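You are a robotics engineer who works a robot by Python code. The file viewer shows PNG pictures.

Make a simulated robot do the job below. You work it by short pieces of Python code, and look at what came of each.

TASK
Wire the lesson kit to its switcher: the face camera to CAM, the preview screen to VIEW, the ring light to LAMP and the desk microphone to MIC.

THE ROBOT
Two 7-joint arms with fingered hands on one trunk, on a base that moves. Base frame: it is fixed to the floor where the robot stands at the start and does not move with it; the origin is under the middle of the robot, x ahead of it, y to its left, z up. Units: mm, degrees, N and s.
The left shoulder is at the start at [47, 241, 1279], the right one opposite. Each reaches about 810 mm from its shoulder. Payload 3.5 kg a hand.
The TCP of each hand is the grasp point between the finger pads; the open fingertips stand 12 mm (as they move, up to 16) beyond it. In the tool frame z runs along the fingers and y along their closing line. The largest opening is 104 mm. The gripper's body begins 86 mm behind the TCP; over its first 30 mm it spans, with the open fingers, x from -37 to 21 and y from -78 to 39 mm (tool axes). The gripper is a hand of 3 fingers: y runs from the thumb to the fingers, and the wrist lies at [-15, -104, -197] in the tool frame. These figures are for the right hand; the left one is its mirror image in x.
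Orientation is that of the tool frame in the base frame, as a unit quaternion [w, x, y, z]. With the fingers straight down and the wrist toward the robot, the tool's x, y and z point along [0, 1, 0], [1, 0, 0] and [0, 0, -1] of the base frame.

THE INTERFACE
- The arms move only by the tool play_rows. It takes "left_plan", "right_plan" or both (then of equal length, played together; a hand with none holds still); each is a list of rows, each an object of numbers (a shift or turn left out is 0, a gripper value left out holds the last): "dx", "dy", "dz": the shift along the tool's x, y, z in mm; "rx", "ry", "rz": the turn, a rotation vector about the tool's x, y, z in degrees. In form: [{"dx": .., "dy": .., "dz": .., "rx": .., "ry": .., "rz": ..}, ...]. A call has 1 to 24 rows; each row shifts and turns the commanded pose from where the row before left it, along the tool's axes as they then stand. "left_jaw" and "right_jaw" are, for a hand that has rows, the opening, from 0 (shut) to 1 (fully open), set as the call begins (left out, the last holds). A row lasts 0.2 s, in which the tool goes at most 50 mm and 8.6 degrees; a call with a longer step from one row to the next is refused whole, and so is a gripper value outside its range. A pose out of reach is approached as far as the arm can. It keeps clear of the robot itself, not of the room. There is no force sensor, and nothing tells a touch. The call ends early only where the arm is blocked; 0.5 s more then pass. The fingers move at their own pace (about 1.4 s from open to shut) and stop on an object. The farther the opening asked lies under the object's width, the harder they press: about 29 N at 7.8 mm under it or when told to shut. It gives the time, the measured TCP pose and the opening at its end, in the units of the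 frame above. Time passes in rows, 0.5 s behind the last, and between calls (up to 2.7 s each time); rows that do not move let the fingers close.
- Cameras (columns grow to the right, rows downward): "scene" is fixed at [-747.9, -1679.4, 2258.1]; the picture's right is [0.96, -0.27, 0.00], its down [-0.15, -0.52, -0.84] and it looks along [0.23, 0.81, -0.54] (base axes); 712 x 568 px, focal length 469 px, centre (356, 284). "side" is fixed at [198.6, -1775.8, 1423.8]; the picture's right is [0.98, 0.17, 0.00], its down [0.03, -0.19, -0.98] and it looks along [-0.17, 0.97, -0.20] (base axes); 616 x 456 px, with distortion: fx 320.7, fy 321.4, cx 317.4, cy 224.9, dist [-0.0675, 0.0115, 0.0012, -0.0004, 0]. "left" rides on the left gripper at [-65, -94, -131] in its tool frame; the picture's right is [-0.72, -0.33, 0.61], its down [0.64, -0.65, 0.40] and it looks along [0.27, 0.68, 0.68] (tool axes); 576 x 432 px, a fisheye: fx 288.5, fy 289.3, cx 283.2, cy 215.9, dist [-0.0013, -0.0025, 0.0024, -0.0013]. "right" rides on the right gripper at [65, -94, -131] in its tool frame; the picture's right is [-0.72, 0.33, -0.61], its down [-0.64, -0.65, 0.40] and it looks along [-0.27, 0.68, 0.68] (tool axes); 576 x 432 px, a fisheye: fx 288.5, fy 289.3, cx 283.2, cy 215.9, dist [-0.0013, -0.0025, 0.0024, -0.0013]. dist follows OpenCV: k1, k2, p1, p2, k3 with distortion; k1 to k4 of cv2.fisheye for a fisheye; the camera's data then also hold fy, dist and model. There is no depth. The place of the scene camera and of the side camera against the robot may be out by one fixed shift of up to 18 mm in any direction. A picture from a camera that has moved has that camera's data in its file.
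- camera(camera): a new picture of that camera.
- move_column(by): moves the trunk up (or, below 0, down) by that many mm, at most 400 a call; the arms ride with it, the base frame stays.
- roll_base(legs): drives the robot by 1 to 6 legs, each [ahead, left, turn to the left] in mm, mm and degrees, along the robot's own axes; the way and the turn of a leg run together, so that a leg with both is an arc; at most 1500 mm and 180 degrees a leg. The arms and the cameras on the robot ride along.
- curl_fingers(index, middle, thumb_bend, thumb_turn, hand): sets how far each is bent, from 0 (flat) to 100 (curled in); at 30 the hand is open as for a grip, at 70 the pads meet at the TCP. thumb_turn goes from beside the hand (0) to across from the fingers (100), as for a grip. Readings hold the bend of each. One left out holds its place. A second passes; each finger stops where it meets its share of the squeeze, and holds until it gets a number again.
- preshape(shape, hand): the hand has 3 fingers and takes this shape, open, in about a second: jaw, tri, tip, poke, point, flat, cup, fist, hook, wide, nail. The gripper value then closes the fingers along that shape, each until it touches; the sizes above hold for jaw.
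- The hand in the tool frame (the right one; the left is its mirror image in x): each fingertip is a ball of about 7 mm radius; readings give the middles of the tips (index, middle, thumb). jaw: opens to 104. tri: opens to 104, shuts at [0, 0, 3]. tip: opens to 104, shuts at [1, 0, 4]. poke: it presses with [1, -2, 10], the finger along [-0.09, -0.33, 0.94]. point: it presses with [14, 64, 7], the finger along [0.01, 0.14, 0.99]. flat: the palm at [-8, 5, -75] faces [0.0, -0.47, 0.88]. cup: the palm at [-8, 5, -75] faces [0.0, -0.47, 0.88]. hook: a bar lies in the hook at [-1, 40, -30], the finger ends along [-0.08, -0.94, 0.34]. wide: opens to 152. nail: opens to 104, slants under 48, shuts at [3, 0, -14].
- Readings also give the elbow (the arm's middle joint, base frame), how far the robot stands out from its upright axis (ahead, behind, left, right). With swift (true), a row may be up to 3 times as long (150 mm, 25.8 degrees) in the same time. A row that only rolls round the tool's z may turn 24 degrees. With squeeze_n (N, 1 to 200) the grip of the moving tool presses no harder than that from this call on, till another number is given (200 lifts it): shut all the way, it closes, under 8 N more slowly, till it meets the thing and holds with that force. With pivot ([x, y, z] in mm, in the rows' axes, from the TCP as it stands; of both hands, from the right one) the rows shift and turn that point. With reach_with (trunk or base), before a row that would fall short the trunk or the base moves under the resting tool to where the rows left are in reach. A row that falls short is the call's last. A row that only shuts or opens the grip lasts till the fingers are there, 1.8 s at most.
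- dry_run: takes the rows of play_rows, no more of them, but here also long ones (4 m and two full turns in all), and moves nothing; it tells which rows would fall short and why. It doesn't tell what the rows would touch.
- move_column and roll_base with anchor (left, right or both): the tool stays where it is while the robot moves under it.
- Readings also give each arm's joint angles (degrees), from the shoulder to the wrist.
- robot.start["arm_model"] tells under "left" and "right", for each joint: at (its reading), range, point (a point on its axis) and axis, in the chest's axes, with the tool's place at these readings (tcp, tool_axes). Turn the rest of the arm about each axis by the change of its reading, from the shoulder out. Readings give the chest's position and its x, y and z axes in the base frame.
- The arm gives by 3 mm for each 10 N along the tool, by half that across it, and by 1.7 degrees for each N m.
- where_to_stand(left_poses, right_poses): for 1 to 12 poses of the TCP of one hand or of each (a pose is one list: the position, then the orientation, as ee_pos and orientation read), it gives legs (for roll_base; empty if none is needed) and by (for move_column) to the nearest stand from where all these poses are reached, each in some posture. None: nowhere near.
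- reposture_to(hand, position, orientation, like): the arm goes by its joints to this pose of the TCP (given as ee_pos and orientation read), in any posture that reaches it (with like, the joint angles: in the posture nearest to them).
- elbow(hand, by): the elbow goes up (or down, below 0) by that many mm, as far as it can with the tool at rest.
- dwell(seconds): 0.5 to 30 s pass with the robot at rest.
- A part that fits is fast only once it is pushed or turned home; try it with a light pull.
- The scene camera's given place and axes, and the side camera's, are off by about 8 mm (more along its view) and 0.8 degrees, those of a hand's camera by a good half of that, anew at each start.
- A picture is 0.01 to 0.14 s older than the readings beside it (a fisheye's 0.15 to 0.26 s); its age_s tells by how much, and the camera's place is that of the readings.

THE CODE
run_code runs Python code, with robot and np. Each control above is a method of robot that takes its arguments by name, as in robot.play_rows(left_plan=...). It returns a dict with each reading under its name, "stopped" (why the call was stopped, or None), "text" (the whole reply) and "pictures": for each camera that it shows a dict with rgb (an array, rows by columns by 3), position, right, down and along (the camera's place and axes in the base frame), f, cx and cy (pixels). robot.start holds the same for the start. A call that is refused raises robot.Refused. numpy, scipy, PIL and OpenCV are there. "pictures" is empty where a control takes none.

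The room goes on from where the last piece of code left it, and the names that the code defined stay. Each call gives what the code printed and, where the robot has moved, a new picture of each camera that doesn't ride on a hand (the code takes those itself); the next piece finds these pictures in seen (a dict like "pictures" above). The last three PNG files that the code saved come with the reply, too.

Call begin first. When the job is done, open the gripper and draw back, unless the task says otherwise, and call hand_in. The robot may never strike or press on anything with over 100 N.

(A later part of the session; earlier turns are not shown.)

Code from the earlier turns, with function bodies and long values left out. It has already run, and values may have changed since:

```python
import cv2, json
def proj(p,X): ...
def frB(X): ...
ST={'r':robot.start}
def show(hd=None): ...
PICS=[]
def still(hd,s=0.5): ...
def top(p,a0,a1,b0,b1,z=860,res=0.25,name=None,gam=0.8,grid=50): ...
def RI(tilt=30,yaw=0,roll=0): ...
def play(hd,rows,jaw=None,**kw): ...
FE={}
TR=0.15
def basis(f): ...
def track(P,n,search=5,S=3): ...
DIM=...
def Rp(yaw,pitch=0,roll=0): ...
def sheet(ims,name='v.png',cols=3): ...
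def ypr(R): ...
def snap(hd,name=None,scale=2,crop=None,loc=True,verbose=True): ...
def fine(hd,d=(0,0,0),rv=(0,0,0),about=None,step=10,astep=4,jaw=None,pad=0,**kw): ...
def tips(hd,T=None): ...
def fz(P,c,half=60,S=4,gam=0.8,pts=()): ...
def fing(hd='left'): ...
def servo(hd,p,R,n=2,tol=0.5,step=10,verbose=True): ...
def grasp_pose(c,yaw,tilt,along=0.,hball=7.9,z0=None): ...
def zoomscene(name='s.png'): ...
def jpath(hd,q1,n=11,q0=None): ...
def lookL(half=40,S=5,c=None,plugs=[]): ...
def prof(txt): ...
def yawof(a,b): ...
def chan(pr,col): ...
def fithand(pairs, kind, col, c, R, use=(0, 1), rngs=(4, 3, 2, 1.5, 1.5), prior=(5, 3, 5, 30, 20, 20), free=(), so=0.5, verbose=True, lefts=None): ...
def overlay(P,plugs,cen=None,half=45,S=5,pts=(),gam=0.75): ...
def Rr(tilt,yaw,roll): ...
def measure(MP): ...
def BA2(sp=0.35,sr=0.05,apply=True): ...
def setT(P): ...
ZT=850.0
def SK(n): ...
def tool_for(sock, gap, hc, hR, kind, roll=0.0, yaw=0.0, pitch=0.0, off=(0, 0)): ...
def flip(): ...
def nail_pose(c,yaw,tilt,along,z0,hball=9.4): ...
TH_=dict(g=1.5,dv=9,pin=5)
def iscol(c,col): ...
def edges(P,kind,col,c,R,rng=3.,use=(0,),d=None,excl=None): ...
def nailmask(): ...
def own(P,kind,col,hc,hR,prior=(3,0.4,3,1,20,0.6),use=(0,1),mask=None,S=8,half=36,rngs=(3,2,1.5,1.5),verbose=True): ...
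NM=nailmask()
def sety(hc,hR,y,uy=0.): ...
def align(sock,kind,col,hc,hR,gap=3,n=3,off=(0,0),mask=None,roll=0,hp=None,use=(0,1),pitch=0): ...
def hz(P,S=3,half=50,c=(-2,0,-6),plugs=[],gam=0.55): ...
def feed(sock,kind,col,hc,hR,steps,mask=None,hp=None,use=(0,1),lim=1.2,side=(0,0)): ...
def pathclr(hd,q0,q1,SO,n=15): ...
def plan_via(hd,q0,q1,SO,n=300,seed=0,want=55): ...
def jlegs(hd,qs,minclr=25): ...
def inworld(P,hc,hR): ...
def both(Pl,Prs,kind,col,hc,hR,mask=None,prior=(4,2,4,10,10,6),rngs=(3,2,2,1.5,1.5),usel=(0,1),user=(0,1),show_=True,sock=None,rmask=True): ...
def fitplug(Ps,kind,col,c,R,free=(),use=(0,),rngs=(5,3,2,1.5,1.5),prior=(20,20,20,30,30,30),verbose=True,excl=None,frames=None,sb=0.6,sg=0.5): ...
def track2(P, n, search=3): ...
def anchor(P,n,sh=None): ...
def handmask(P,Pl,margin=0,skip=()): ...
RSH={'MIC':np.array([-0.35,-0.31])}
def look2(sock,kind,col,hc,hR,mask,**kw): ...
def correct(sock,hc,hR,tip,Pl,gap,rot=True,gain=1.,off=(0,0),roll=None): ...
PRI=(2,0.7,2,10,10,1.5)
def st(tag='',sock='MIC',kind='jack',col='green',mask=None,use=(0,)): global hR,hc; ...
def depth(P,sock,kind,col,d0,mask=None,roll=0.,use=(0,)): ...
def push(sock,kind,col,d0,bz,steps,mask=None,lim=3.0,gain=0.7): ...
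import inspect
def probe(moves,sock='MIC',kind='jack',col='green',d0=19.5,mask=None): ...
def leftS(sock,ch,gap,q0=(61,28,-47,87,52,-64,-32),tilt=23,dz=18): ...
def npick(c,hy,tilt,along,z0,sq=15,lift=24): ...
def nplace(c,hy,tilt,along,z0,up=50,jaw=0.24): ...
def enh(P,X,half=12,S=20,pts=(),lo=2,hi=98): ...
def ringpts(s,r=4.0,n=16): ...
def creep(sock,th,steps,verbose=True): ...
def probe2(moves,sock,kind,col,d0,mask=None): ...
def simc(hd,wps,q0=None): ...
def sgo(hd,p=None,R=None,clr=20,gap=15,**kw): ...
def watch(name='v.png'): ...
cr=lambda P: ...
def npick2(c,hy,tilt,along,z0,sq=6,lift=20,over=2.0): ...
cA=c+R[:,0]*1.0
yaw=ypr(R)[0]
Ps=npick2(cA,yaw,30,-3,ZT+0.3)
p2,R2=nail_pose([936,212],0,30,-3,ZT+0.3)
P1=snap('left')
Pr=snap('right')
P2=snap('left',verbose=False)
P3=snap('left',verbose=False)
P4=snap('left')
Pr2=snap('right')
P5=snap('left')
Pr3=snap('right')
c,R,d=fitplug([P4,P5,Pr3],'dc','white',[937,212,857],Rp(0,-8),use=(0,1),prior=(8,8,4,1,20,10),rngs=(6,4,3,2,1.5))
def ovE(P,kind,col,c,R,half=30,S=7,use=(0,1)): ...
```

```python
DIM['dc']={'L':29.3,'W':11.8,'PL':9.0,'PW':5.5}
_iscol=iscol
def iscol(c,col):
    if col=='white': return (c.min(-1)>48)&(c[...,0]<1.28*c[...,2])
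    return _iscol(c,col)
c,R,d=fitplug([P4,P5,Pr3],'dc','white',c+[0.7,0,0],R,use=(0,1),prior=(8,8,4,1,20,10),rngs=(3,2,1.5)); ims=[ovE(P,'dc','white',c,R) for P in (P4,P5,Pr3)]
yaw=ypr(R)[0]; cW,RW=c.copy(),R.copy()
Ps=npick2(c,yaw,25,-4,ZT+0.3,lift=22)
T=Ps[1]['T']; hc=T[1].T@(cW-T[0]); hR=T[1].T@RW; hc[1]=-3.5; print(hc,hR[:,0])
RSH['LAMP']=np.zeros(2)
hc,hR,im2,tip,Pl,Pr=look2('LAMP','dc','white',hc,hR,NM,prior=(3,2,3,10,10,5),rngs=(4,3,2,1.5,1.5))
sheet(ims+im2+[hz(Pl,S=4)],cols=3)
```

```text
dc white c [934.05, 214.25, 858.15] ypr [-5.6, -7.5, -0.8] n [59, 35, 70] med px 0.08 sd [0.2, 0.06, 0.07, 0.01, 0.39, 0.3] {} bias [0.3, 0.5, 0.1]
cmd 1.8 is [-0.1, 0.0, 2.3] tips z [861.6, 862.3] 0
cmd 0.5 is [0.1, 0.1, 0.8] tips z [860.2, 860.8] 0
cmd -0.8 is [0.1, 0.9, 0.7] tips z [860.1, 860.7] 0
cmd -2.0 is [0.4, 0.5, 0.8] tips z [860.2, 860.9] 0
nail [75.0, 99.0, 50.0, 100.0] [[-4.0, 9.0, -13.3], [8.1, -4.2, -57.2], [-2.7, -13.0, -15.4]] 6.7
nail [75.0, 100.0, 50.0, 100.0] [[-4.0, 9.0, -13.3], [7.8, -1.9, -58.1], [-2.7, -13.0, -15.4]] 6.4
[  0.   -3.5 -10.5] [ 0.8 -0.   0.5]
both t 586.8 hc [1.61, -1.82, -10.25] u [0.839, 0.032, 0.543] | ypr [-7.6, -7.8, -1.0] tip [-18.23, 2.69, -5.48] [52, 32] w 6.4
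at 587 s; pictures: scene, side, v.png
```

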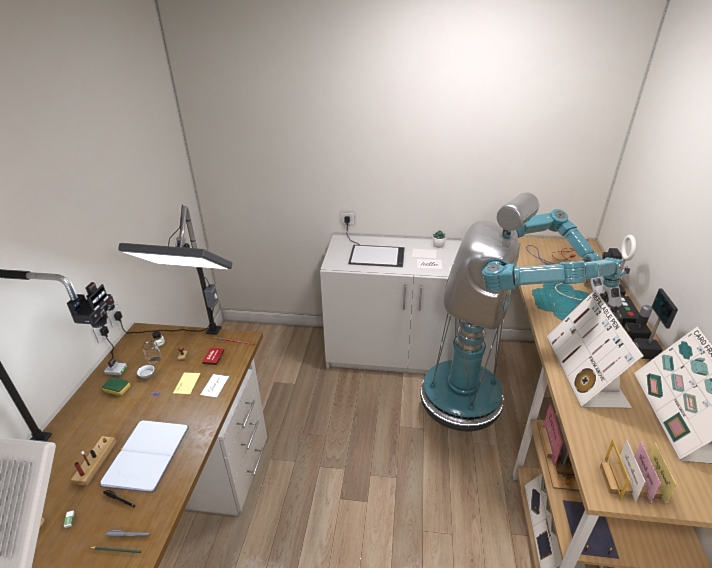

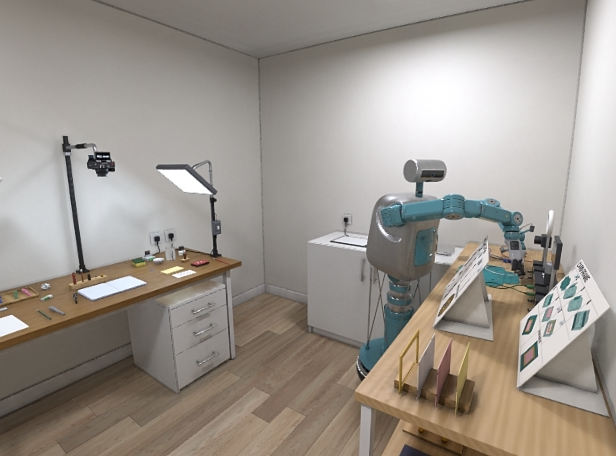

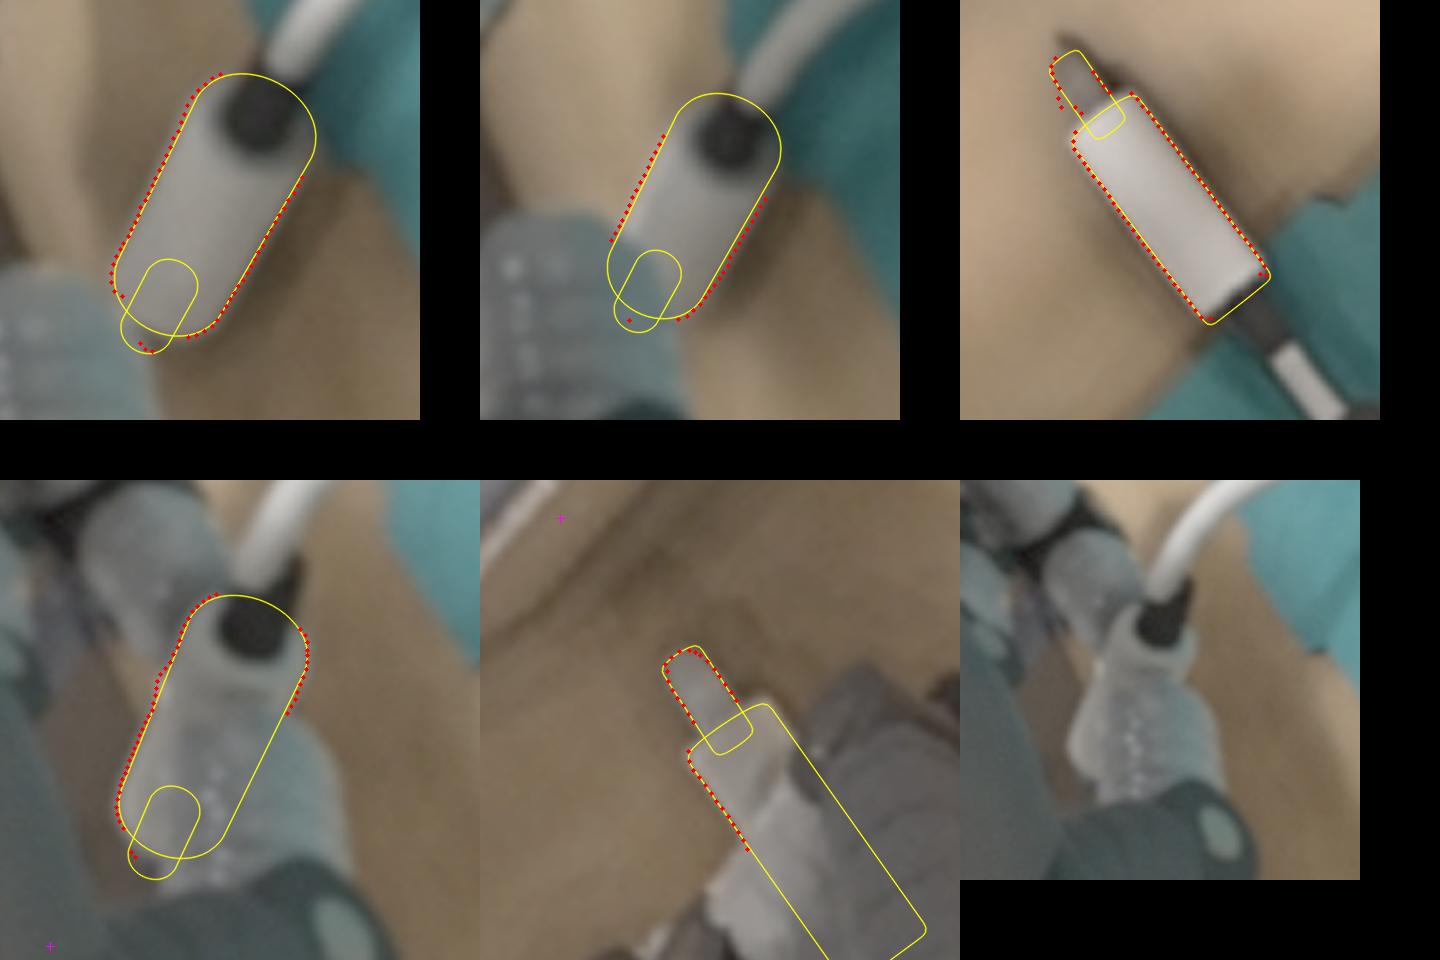

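```python
hc=hc+hR[:,0]*0.9; DIM['dc']={'L':28.2,'W':12.0,'PL':9.0,'PW':5.5}; IM=[]
for gap,rot in ((9,True),(5,True),(3,False)):
    correct('LAMP',hc,hR,tip,Pl,gap,rot=rot); still('left')
    hc,hR,ims,tip,Pl,Pr=look2('LAMP','dc','white',hc,hR,NM,prior=PRI); IM+=ims; print(Pl['T'][0],list(Pl['obs']),list(Pr['obs']))
sheet(IM+[hz(Pl,S=3,half=80)],cols=4); show('left')
```

```text
both t 588.3 hc [1.12, -2.61, -11.01] u [0.846, 0.009, 0.533] | ypr [0.8, 0.7, -0.4] tip [-10.91, 1.6, 0.79] [56, 36] w 6.4
[947.7 208.3 870.4] [] ['btn1', 'btn2', 'btn3']
both t 589.4 hc [1.59, -1.78, -9.98] u [0.845, 0.018, 0.534] | ypr [-0.1, 0.0, -0.5] tip [-3.73, -1.18, 1.07] [55, 30] w 6.4
[953.8 206.6 871.6] [] ['btn1', 'btn2', 'btn3']
both t 590.5 hc [1.32, -1.99, -10.32] u [0.842, 0.024, 0.538] | ypr [-0.4, -0.2, -0.5] tip [-2.02, 0.51, -0.32] [56, 38] w 6.4
[955.9 208.2 870.1] [] ['btn1', 'btn2', 'btn3']
left B [955.7 208.  869.7] x [0.844, 0.013, 0.536] y [0.017, -1.0, -0.003] z [0.536, 0.012, -0.844] w 6.4 J [104.1, 43.8, -118.7, 97.3, 61.5, -19.9, -10.6] elbow [ 734.   532.8 1164. ]
t 590.5 baseB [326.  185.9] hdg -13.7 chest [ 382.9  171.5 1163.6] tilt 9.5 [-257.0, 497.0]
at 591 s; pictures: scene, side, v.png
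```

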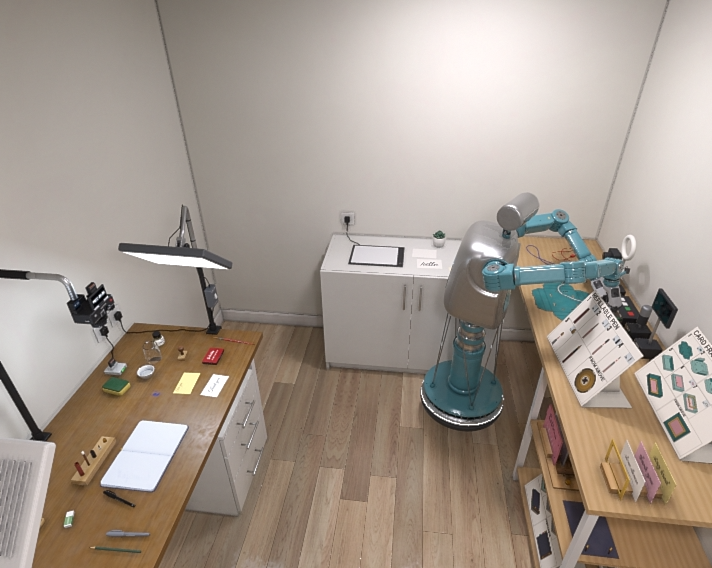

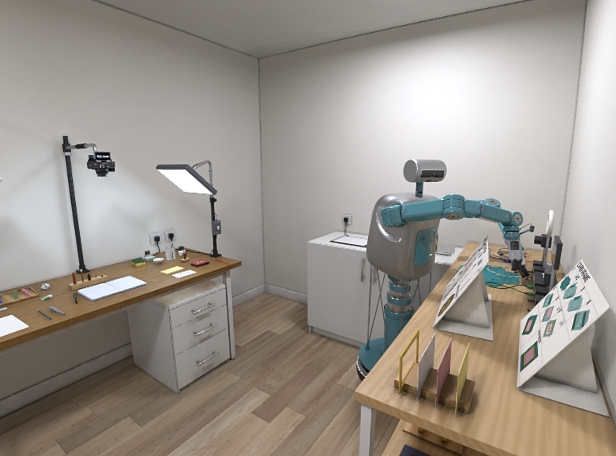

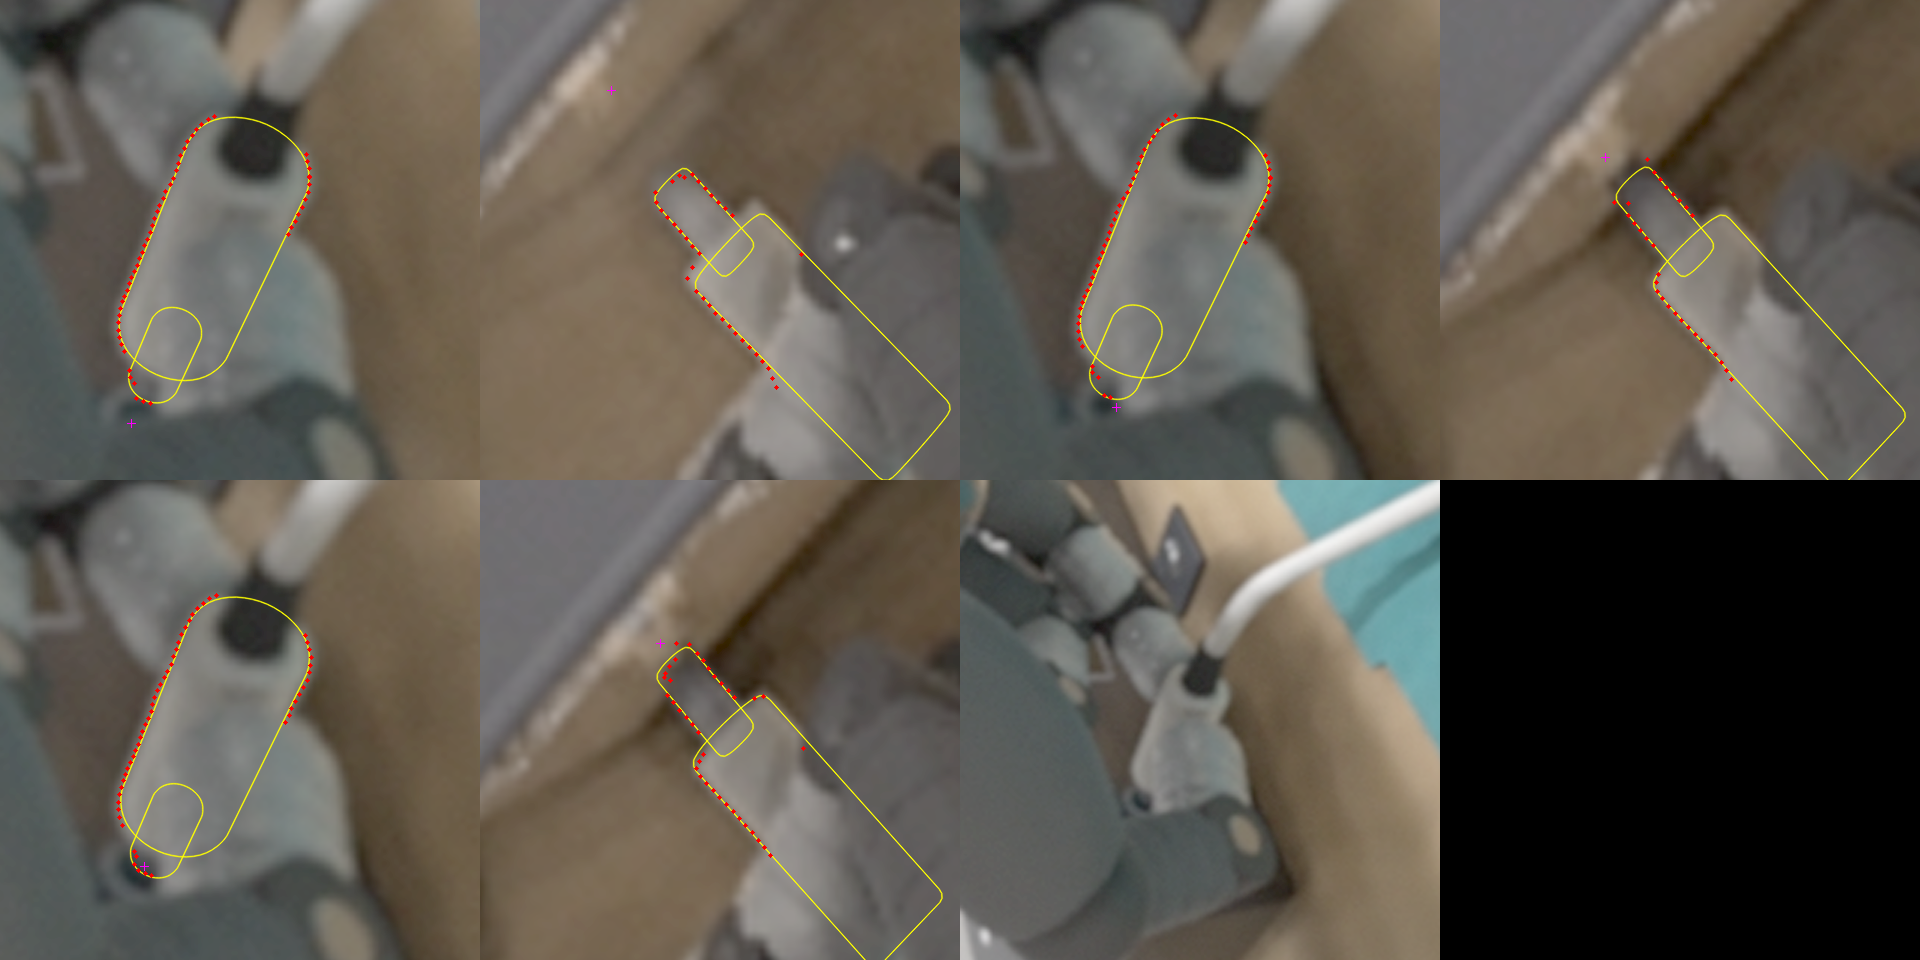

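```python
Ls=[P for P in PICS[-14:] if P['hand']=='left'][-4:]+[P4,P5]
ims=[enh(P,SK('LAMP'),half=14,S=14,pts=ringpts('LAMP',3.6,24)) for P in Ls]
ims+=[enh(Pl,SK('CAM'),half=14,S=14,pts=[SK('CAM')+[0,sb*7.7,sz*3.0] for sb in(-1,1) for sz in (-1,1)])]
for P in (P4,P5): print(track2(P,'LAMP'))
sheet(ims,cols=4)
```

```text
(array([262.2, 302.1]), 0.8098161220550537, array([-0.2, -1.1]))
(array([261.9, 307.4]), 0.7505279779434204, array([-0.4, -0.1]))
at 591 s; pictures: v.png
```

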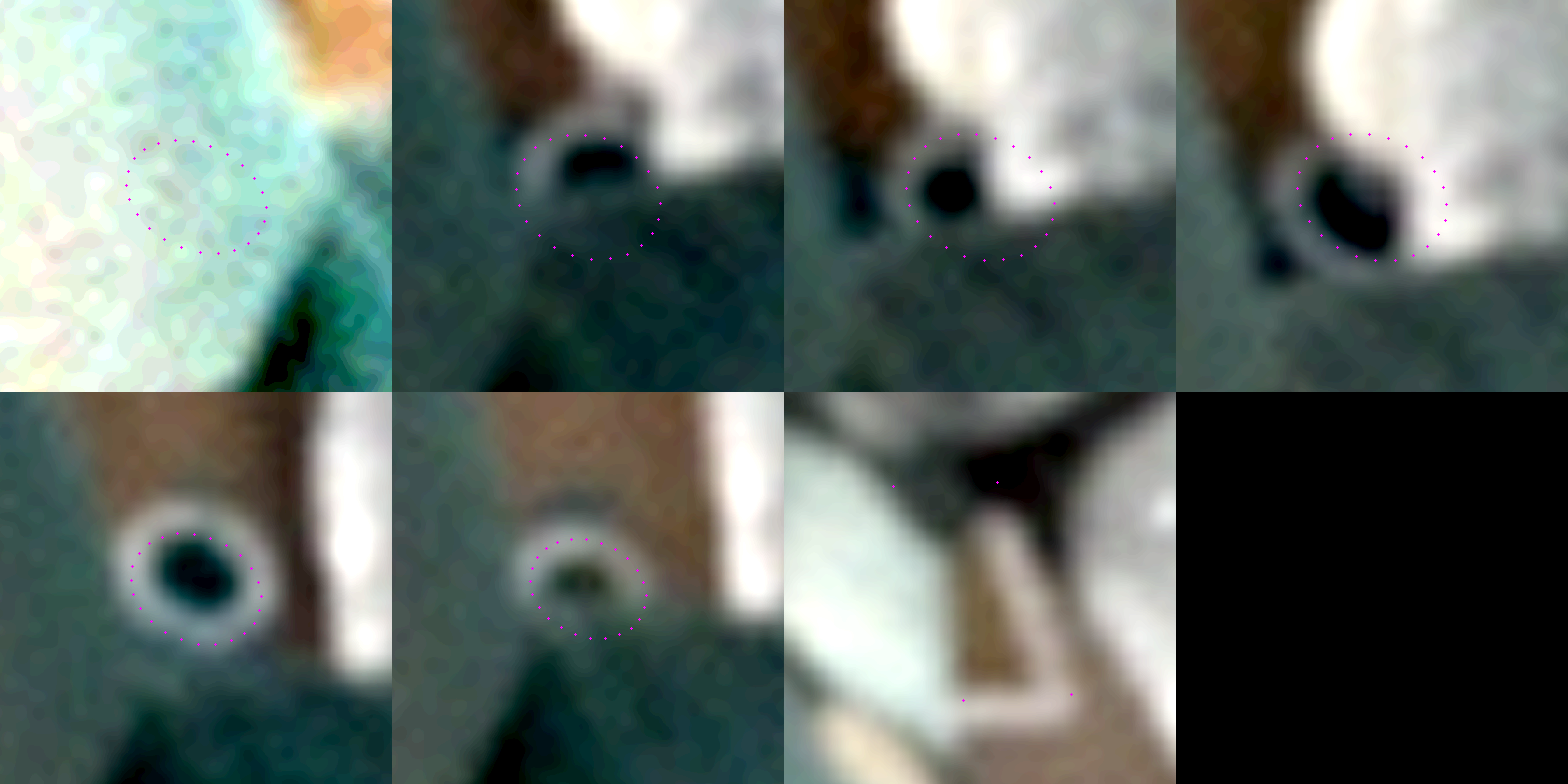

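```python
def feed2(sock,kind,col,hc,hR,steps,mask,lim=3.5,sq=None):
    ims=[]; a0=snap('left',verbose=False)['T'][0][0]; cmd=0; h0=hc.copy(); u0=hR[:,0].copy()
    for s in steps:
        s=np.array(s if np.ndim(s) else [s,0,0],float); res=fine('left',s,step=1.5,pad=1,**({'squeeze_n':sq} if sq else {})); cmd+=s[0]
        Pl=snap('left',verbose=False); Pr=snap('right',verbose=False); anchor(Pr,sock,RSH.get(sock,np.zeros(2)))
        hc,hR,im,tip=both(Pl,Pr,kind,col,hc,hR,mask,sock=sock,prior=(2,0.3,1,3,5,1.5),user=(0,)); lag=cmd-(Pl['T'][0][0]-a0); slip=-(hc-h0)@u0
        print('    cmd',round(cmd,1),'lag',round(lag,1),'slip',round(slip,1),'tcp',Pl['T'][0].round(1).tolist(),np.array(ST['r']['left_fingertips'])[:,0].tolist())
        ims.append(np.vstack([hz(Pl,S=3.6,half=40),fz(Pr,SK(sock)-[10,0,0],half=24,S=6,gam=0.6)]))
        if res['stopped'] or lag+slip>lim: print('resistance'); break
    return hc,hR,ims,Pl,Pr
hc,hR,ims,Pl,Pr=feed2('LAMP','dc','white',hc,hR,[(1,-0.5,0.5),1.5,1.5,1.5,1.5,1.5],NM,sq=14)
sheet(ims,cols=6)
```

```text
both t 591.4 hc [0.82, -2.03, -10.63] u [0.847, 0.037, 0.529] | ypr [-1.2, 0.3, -0.5] tip [-2.04, -1.63, -0.51] [50, 16] w 5.1
    cmd 1.0 lag 0.4 slip 0.6 tcp [956.5, 206.4, 869.7] [-5.3, 7.8, -2.7]
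both t 592.0 hc [1.6, -2.17, -10.12] u [0.867, 0.019, 0.497] | ypr [-0.2, 2.5, -0.6] tip [-1.01, -0.41, 0.64] [49, 17] w 5.0
    cmd 2.5 lag 1.8 slip -0.3 tcp [956.6, 207.1, 870.0] [-3.6, 7.8, -2.3]
both t 592.9 hc [1.5, -2.36, -10.37] u [0.868, 0.017, 0.496] | ypr [-0.1, 2.7, -0.6] tip [1.05, -0.14, 0.24] [50, 17] w 5.6
    cmd 4.0 lag 1.0 slip -0.1 tcp [958.9, 207.1, 869.4] [-3.6, 7.8, -2.9]
both t 593.5 hc [1.28, -2.32, -10.78] u [0.865, 0.016, 0.502] | ypr [-0.2, 2.2, -0.5] tip [1.51, -0.14, 0.75] [50, 18] w 5.9
    cmd 5.5 lag 1.7 slip 0.3 tcp [959.7, 207.2, 869.8] [-3.6, 7.8, -2.9]
both t 594.0 hc [1.28, -2.1, -10.72] u [0.863, 0.017, 0.504] | ypr [-0.2, 2.1, -0.6] tip [2.38, 0.52, 0.4] [50, 14] w 5.9
    cmd 7.0 lag 2.3 slip 0.3 tcp [960.6, 208.1, 869.6] [-3.6, 7.8, -2.9]
both t 595.0 hc [1.05, -2.0, -10.88] u [0.843, 0.018, 0.537] | ypr [-0.4, -0.2, -0.6] tip [3.34, 0.38, 0.5] [50, 14] w 6.1
    cmd 8.5 lag 2.6 slip 0.5 tcp [961.8, 208.1, 870.6] [-3.6, 7.8, -2.9]
at 595 s; pictures: scene, side, v.png
```

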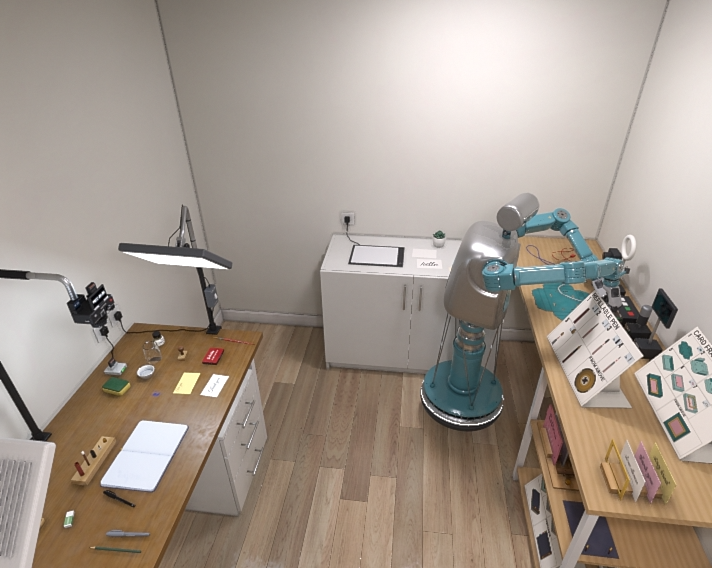

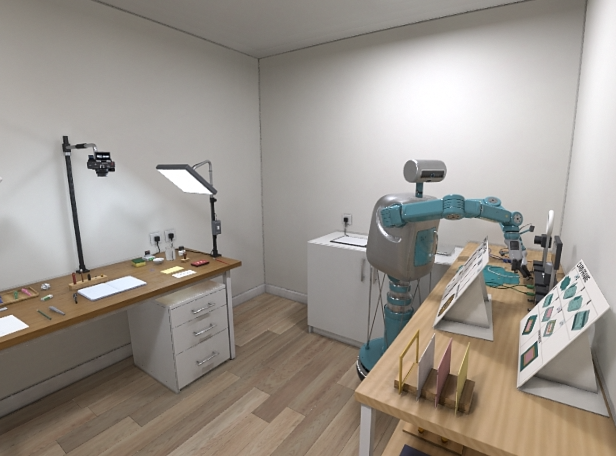

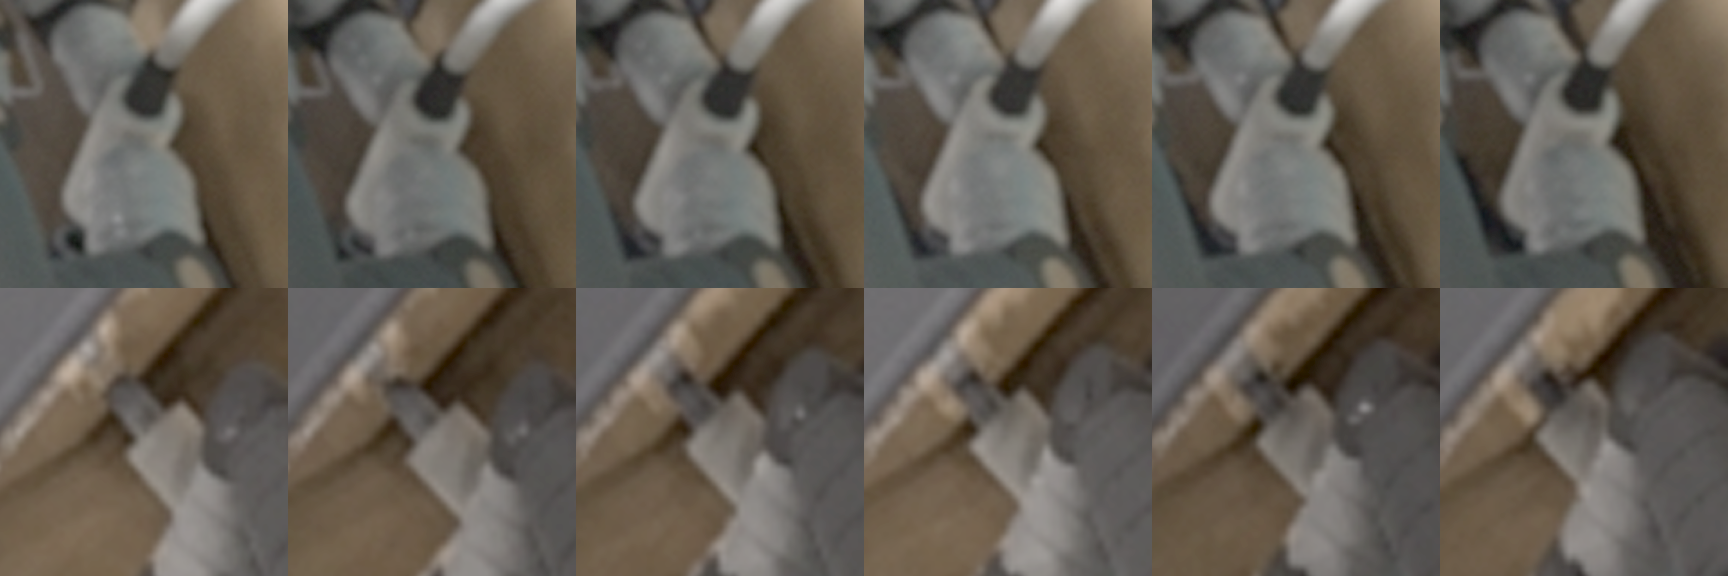

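```python
hc,hR,ims,Pl,Pr=feed2('LAMP','dc','white',hc,hR,[(1.5,0.3,-0.5),(1.5,0.3,-0.4),(1.5,0.2,-0.3),(1.5,0.2,-0.2),1.5,1.5],NM,lim=4.5)
sheet(ims,cols=6)
```

```text
both t 595.6 hc [0.8, -1.78, -10.92] u [0.854, 0.024, 0.52] | ypr [-0.8, 0.9, -0.6] tip [3.58, -0.16, 0.37] [50, 16] w 6.2
    cmd 1.5 lag 1.0 slip 0.2 tcp [962.2, 207.9, 870.1] [-3.7, 7.8, -2.9]
both t 596.4 hc [0.62, -1.77, -11.49] u [0.88, 0.028, 0.473] | ypr [-1.0, 4.0, -0.6] tip [4.32, 0.23, 0.56] [48, 11] w 6.2
    cmd 3.0 lag 1.3 slip 0.7 tcp [963.5, 208.4, 868.7] [-3.7, 7.8, -3.2]
both t 597.1 hc [0.5, -1.86, -11.81] u [0.887, 0.01, 0.462] | ypr [-0.1, 4.7, -0.6] tip [4.98, -0.24, 0.93] [49, 8] w 6.5
    cmd 4.5 lag 1.9 slip 1.0 tcp [964.4, 207.5, 868.6] [-3.9, 7.8, -3.2]
both t 598.0 hc [-0.05, -1.88, -12.42] u [0.891, -0.003, 0.454] | ypr [0.8, 5.2, -0.8] tip [4.95, 0.14, 0.74] [49, 7] w 6.5
    cmd 6.0 lag 2.6 slip 1.8 tcp [965.2, 207.5, 868.0] [-3.9, 7.8, -3.3]
both t 598.5 hc [-0.18, -1.92, -12.63] u [0.9, -0.009, 0.435] | ypr [1.0, 6.4, -0.7] tip [5.85, 0.03, 1.63] [50, 6] w 6.4
    cmd 7.5 lag 2.9 slip 2.0 tcp [966.4, 207.3, 868.3] [-3.9, 7.8, -2.8]
resistance
at 599 s; pictures: scene, side, v.png
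```

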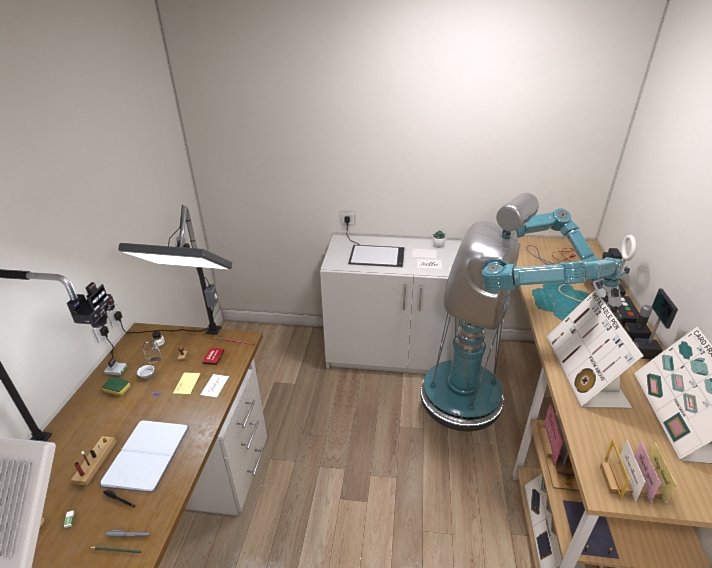

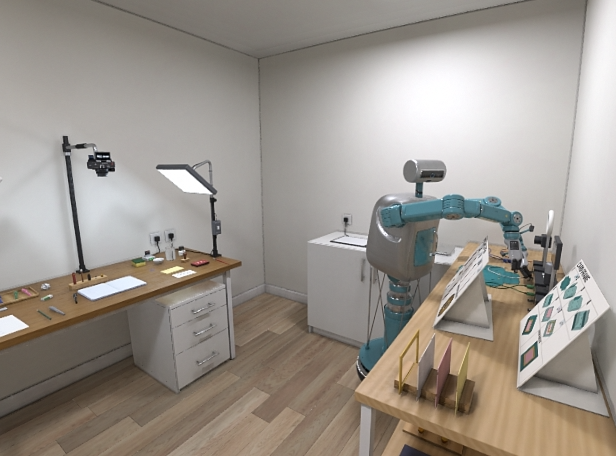

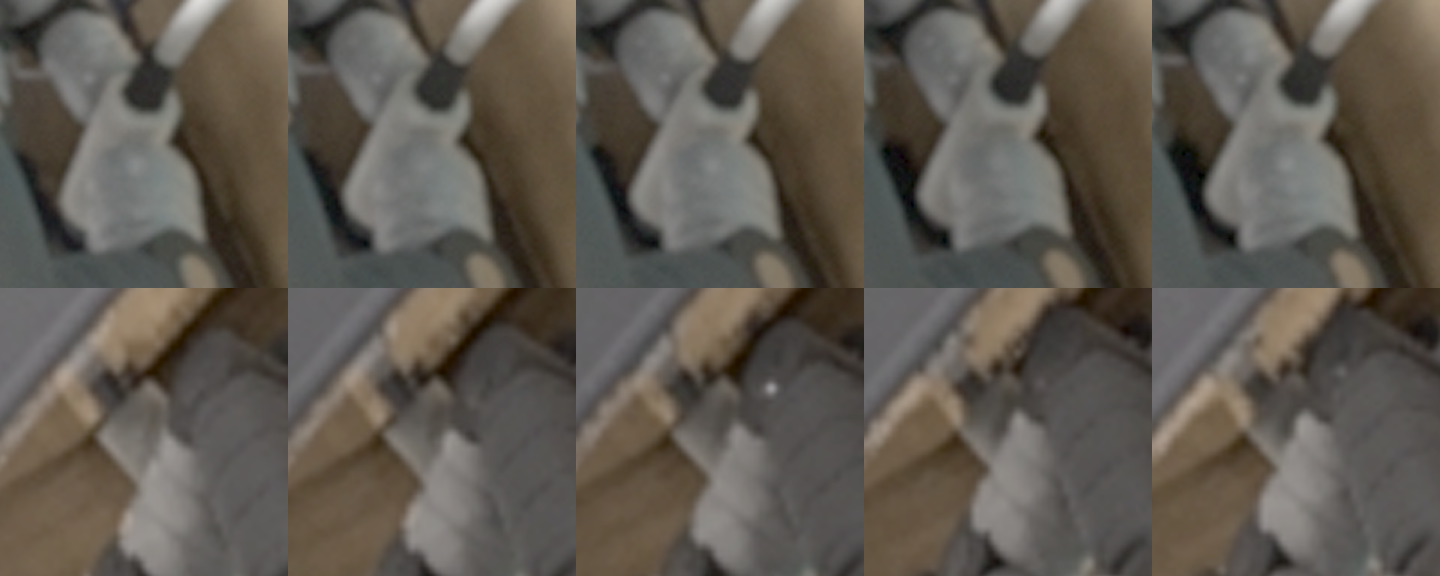

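```python
hc,hR,ims,Pl,Pr=feed2('LAMP','dc','white',hc,hR,[(0,0,1.8),(1.2,0.2,0),(1.2,0.2,0),(1.2,0,0)],NM,lim=4.0,sq=25)
sheet(ims,cols=6)
```

```text
both t 599.2 hc [-0.08, -2.15, -13.02] u [0.881, -0.02, 0.474] | ypr [1.6, 3.9, -0.6] tip [7.01, 0.35, 1.74] [49, 9] w 6.0
    cmd 0.0 lag -1.2 slip 0.1 tcp [967.6, 207.1, 869.0] [-2.4, 8.1, -2.8]
both t 599.8 hc [-0.33, -2.12, -13.15] u [0.87, -0.014, 0.493] | ypr [1.3, 2.6, -0.6] tip [6.94, 0.21, 1.31] [51, 5] w 6.0
    cmd 1.2 lag -0.2 slip 0.4 tcp [967.8, 207.2, 869.1] [-2.4, 8.0, -2.8]
both t 600.2 hc [-0.1, -2.05, -12.96] u [0.862, -0.005, 0.507] | ypr [0.7, 1.7, -0.6] tip [8.47, 0.91, 0.64] [43, 3] w 6.0
    cmd 2.4 lag -0.2 slip 0.1 tcp [969.0, 208.2, 868.8] [-2.4, 8.0, -2.8]
both t 600.7 hc [-0.18, -1.97, -12.96] u [0.867, -0.004, 0.498] | ypr [0.7, 2.3, -0.6] tip [8.49, 0.81, 1.04] [48, 3] w 6.0
    cmd 3.6 lag 0.9 slip 0.1 tcp [969.1, 208.2, 869.0] [-2.4, 8.0, -2.8]
at 601 s; pictures: scene, side, v.png
```

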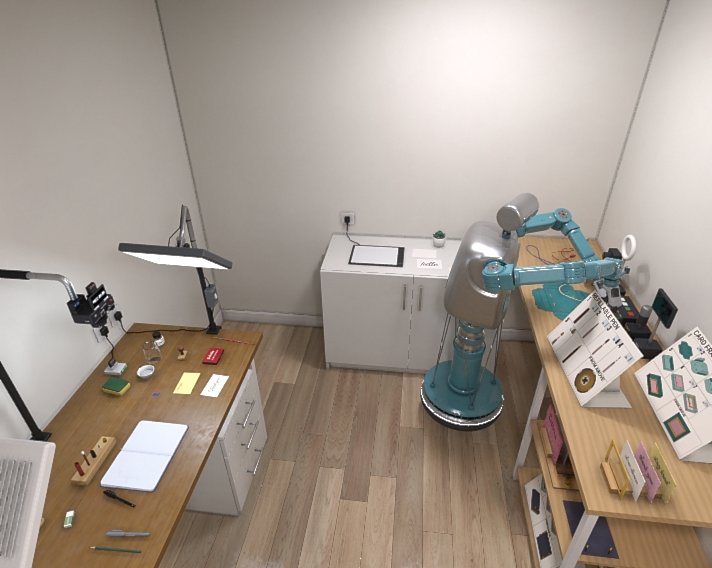

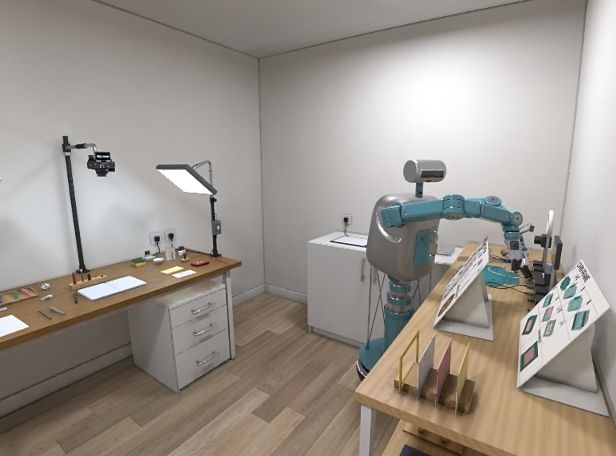

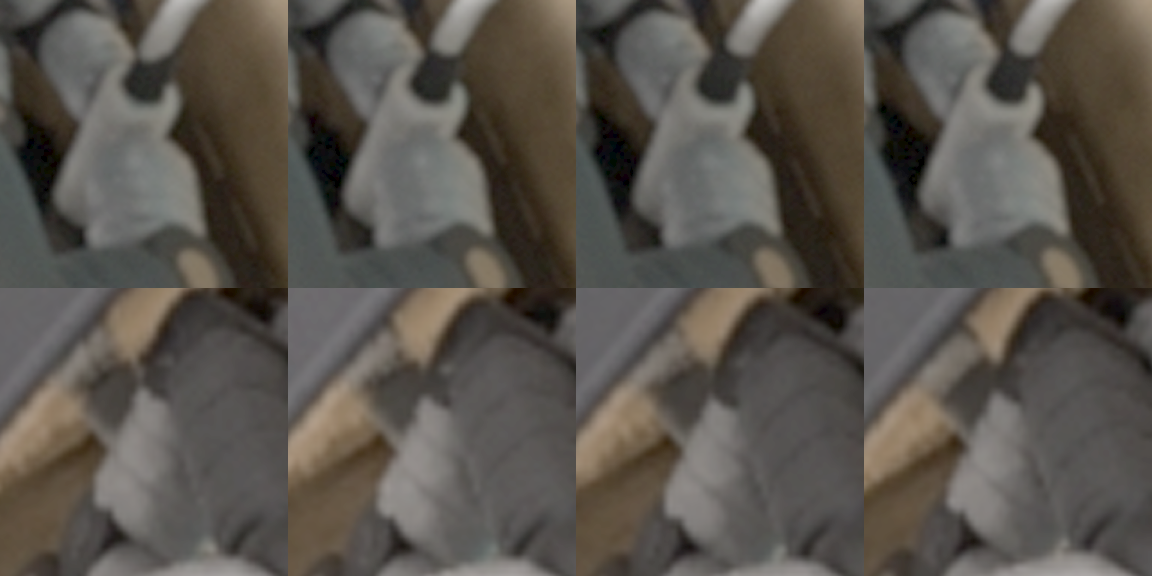

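```python
hc,hR,ims,Pl,Pr=feed2('LAMP','dc','white',hc,hR,[(1.3,0.2,0),(1.3,0.2,0),(-4.5,-0.7,0),(-4,-0.7,0),(-2.5,-0.3,0),(3,0.3,0),(3,0.5,0),(-3.5,-0.5,0)],NM,lim=40)
play('left',[{}],jaw=0.22); still('left'); fine('left',[-25,0,35],step=10); sgo('left',[880,290,930],RI(30,0),step=25); still('left')
Pl=snap('left'); Pr=snap('right')
c,R,d=fitplug([Pl,Pr],'dc','white',SK('LAMP')+[-14,0,0],np.eye(3),prior=(3,0.4,0.4,2,1.5,1.5),free=('L',))
sheet(ims[:2]+ims[4:5]+ims[-1:]+[np.vstack([ovE(P,'dc','white',c,R,half=24,S=6,use=(0,)),fz(P,c,half=24,S=6)]) for P in (Pl,Pr)],cols=6)
```

```text
both t 601.4 hc [-0.23, -1.96, -13.05] u [0.866, -0.001, 0.5] | ypr [0.5, 2.1, -0.6] tip [8.87, 0.68, 0.66] [45, 3] w 5.7
    cmd 1.3 lag 0.8 slip 0.1 tcp [969.5, 208.1, 868.6] [-2.4, 8.0, -4.1]
both t 601.9 hc [-0.44, -2.0, -13.38] u [0.863, 0.001, 0.505] | ypr [0.3, 1.7, -0.7] tip [9.08, 0.16, 0.77] [49, 3] w 6.3
    cmd 2.6 lag 1.6 slip 0.4 tcp [970.1, 207.6, 868.8] [-4.0, 8.0, -4.1]
both t 603.2 hc [-0.34, -2.03, -13.45] u [0.861, 0.002, 0.509] | ypr [0.5, 1.6, -0.5] tip [8.82, 0.26, 1.1] [44, 3] w 6.2
    cmd -1.9 lag -2.6 slip 0.4 tcp [969.8, 207.7, 869.0] [-4.0, 8.0, -2.9]
both t 604.1 hc [0.05, -2.04, -13.28] u [0.854, 0.006, 0.52] | ypr [0.3, 1.0, -0.7] tip [8.6, 0.76, 0.92] [43, 4] w 5.8
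    cmd -5.9 lag -6.0 slip -0.0 tcp [969.2, 208.2, 869.1] [-4.0, 8.0, -2.9]
both t 604.8 hc [0.52, -2.09, -13.11] u [0.855, 0.012, 0.518] | ypr [0.1, 1.1, -0.7] tip [7.43, 0.14, 1.06] [43, 6] w 5.8
    cmd -8.4 lag -6.9 slip -0.5 tcp [967.5, 207.6, 869.0] [-4.0, 8.0, -2.1]
both t 605.7 hc [0.77, -2.19, -13.24] u [0.861, 0.011, 0.509] | ypr [0.1, 1.6, -0.7] tip [8.03, -0.47, 1.89] [44, 8] w 5.8
    cmd -5.4 lag -4.3 slip -0.7 tcp [968.0, 206.9, 869.4] [-4.0, 8.0, -2.1]
both t 606.6 hc [0.73, -2.14, -13.13] u [0.857, 0.016, 0.515] | ypr [-0.3, 1.1, -0.6] tip [8.73, 0.4, 1.06] [44, 4] w 5.4
    cmd -2.4 lag -2.0 slip -0.7 tcp [968.6, 208.0, 868.9] [-4.0, 8.0, -2.1]
both t 607.5 hc [0.62, -2.22, -13.22] u [0.851, 0.015, 0.525] | ypr [-0.2, 0.5, -0.6] tip [8.19, -0.36, 1.21] [44, 5] w 5.4
    cmd -5.9 lag -5.1 slip -0.6 tcp [968.2, 207.1, 869.3] [-4.0, 8.0, -2.1]
 loc 468 ['wPOWER', 'wMOUT', 'POWER'] d [-0.24, -0.06, -0.92, 0.07, 0.02, -0.02] res 0.07
 loc 469 ['btn1', 'btn2', 'btn3'] d [0.47, -0.26, 0.22, -0.01, -0.03, -0.02] res 0.1
dc white c [961.53, 209.46, 880.28] ypr [0.1, -0.2, 0.0] n [38, 50] med px 0.06 sd [0.23, 0.08, 0.09, 0.01, 0.68, 0.59] {'L': 25.27} bias [0.5, -0.2]
at 613 s; pictures: scene, side, v.png
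```

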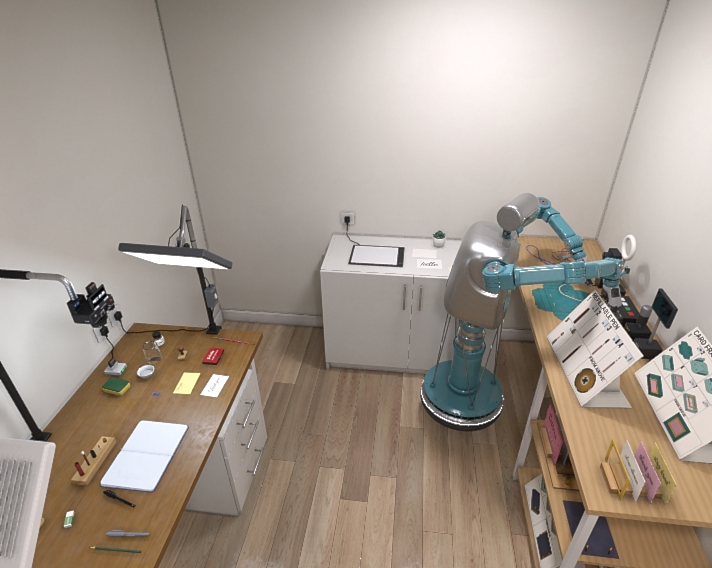

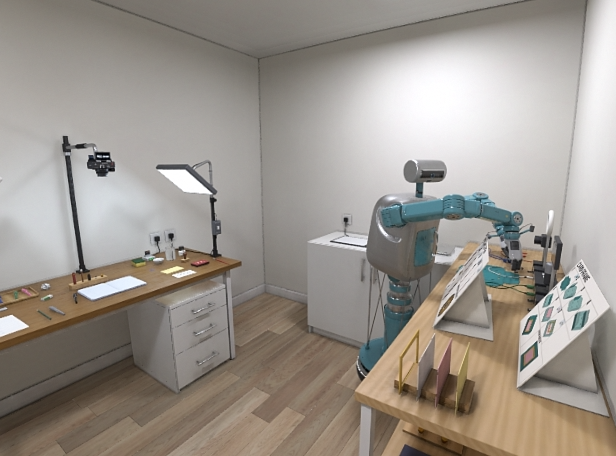

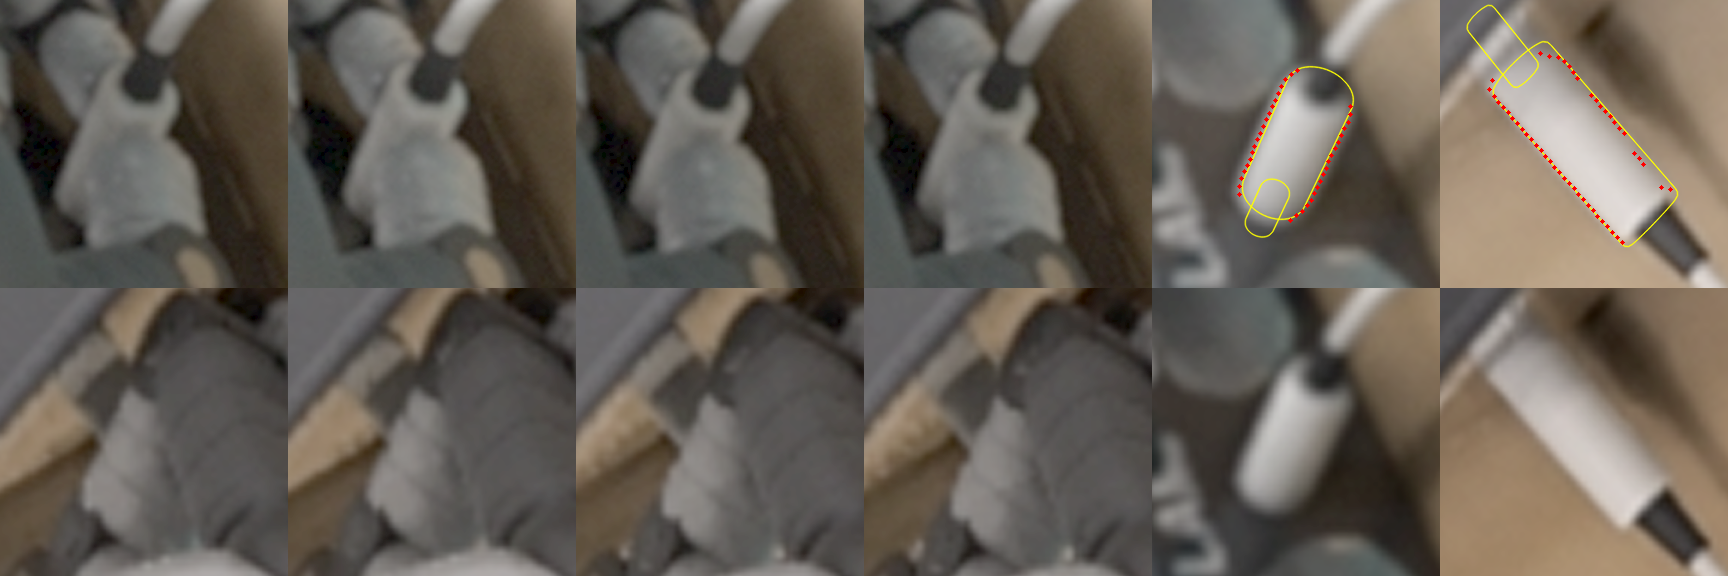

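```python
sgo('left',[850,420,950],RI(10,40),step=35); still('left'); Pa=snap('left')
sgo('left',[875,470,930],RI(0,110),step=35); still('left'); Pb=snap('left','l.png'); show('left')
sheet([top(Pa,680,1000,180,560,z=856,res=0.5),top(Pb,680,1000,180,560,z=856,res=0.5)])
```

```text
loc 470 ['wPOWER', 'wLAMP', 'wCAM', 'wVIEW', 'wMIC', 'wMOUT', 'POWER', 'slot6', 'slot7', 'btn0', 'btn1', 'btn2', 'btn3'] d [-0.32, 0.2, 0.01, -0.02, 0.08, 0.02] res 0.09
 loc 471 ['wOUT', 'wPOWER', 'OUT', 'POWER'] d [0.07, -0.24, -0.65, -0.0, 0.02, -0.0] res 0.03
left B [875.  472.4 931.1] x [-0.349, 0.937, 0.006] y [0.937, 0.349, -0.003] z [-0.005, 0.004, -1.0] w 22.6 J [115.3, 80.8, -114.6, 125.2, 49.9, -76.5, 85.7] elbow [ 605.5  668.4 1173.2]
t 618.0 baseB [326.  185.9] hdg -13.7 chest [ 382.8  170.9 1166.3] tilt 9.3 [-257.0, 497.0]
at 618 s; pictures: scene, side, l.png, v.png
```

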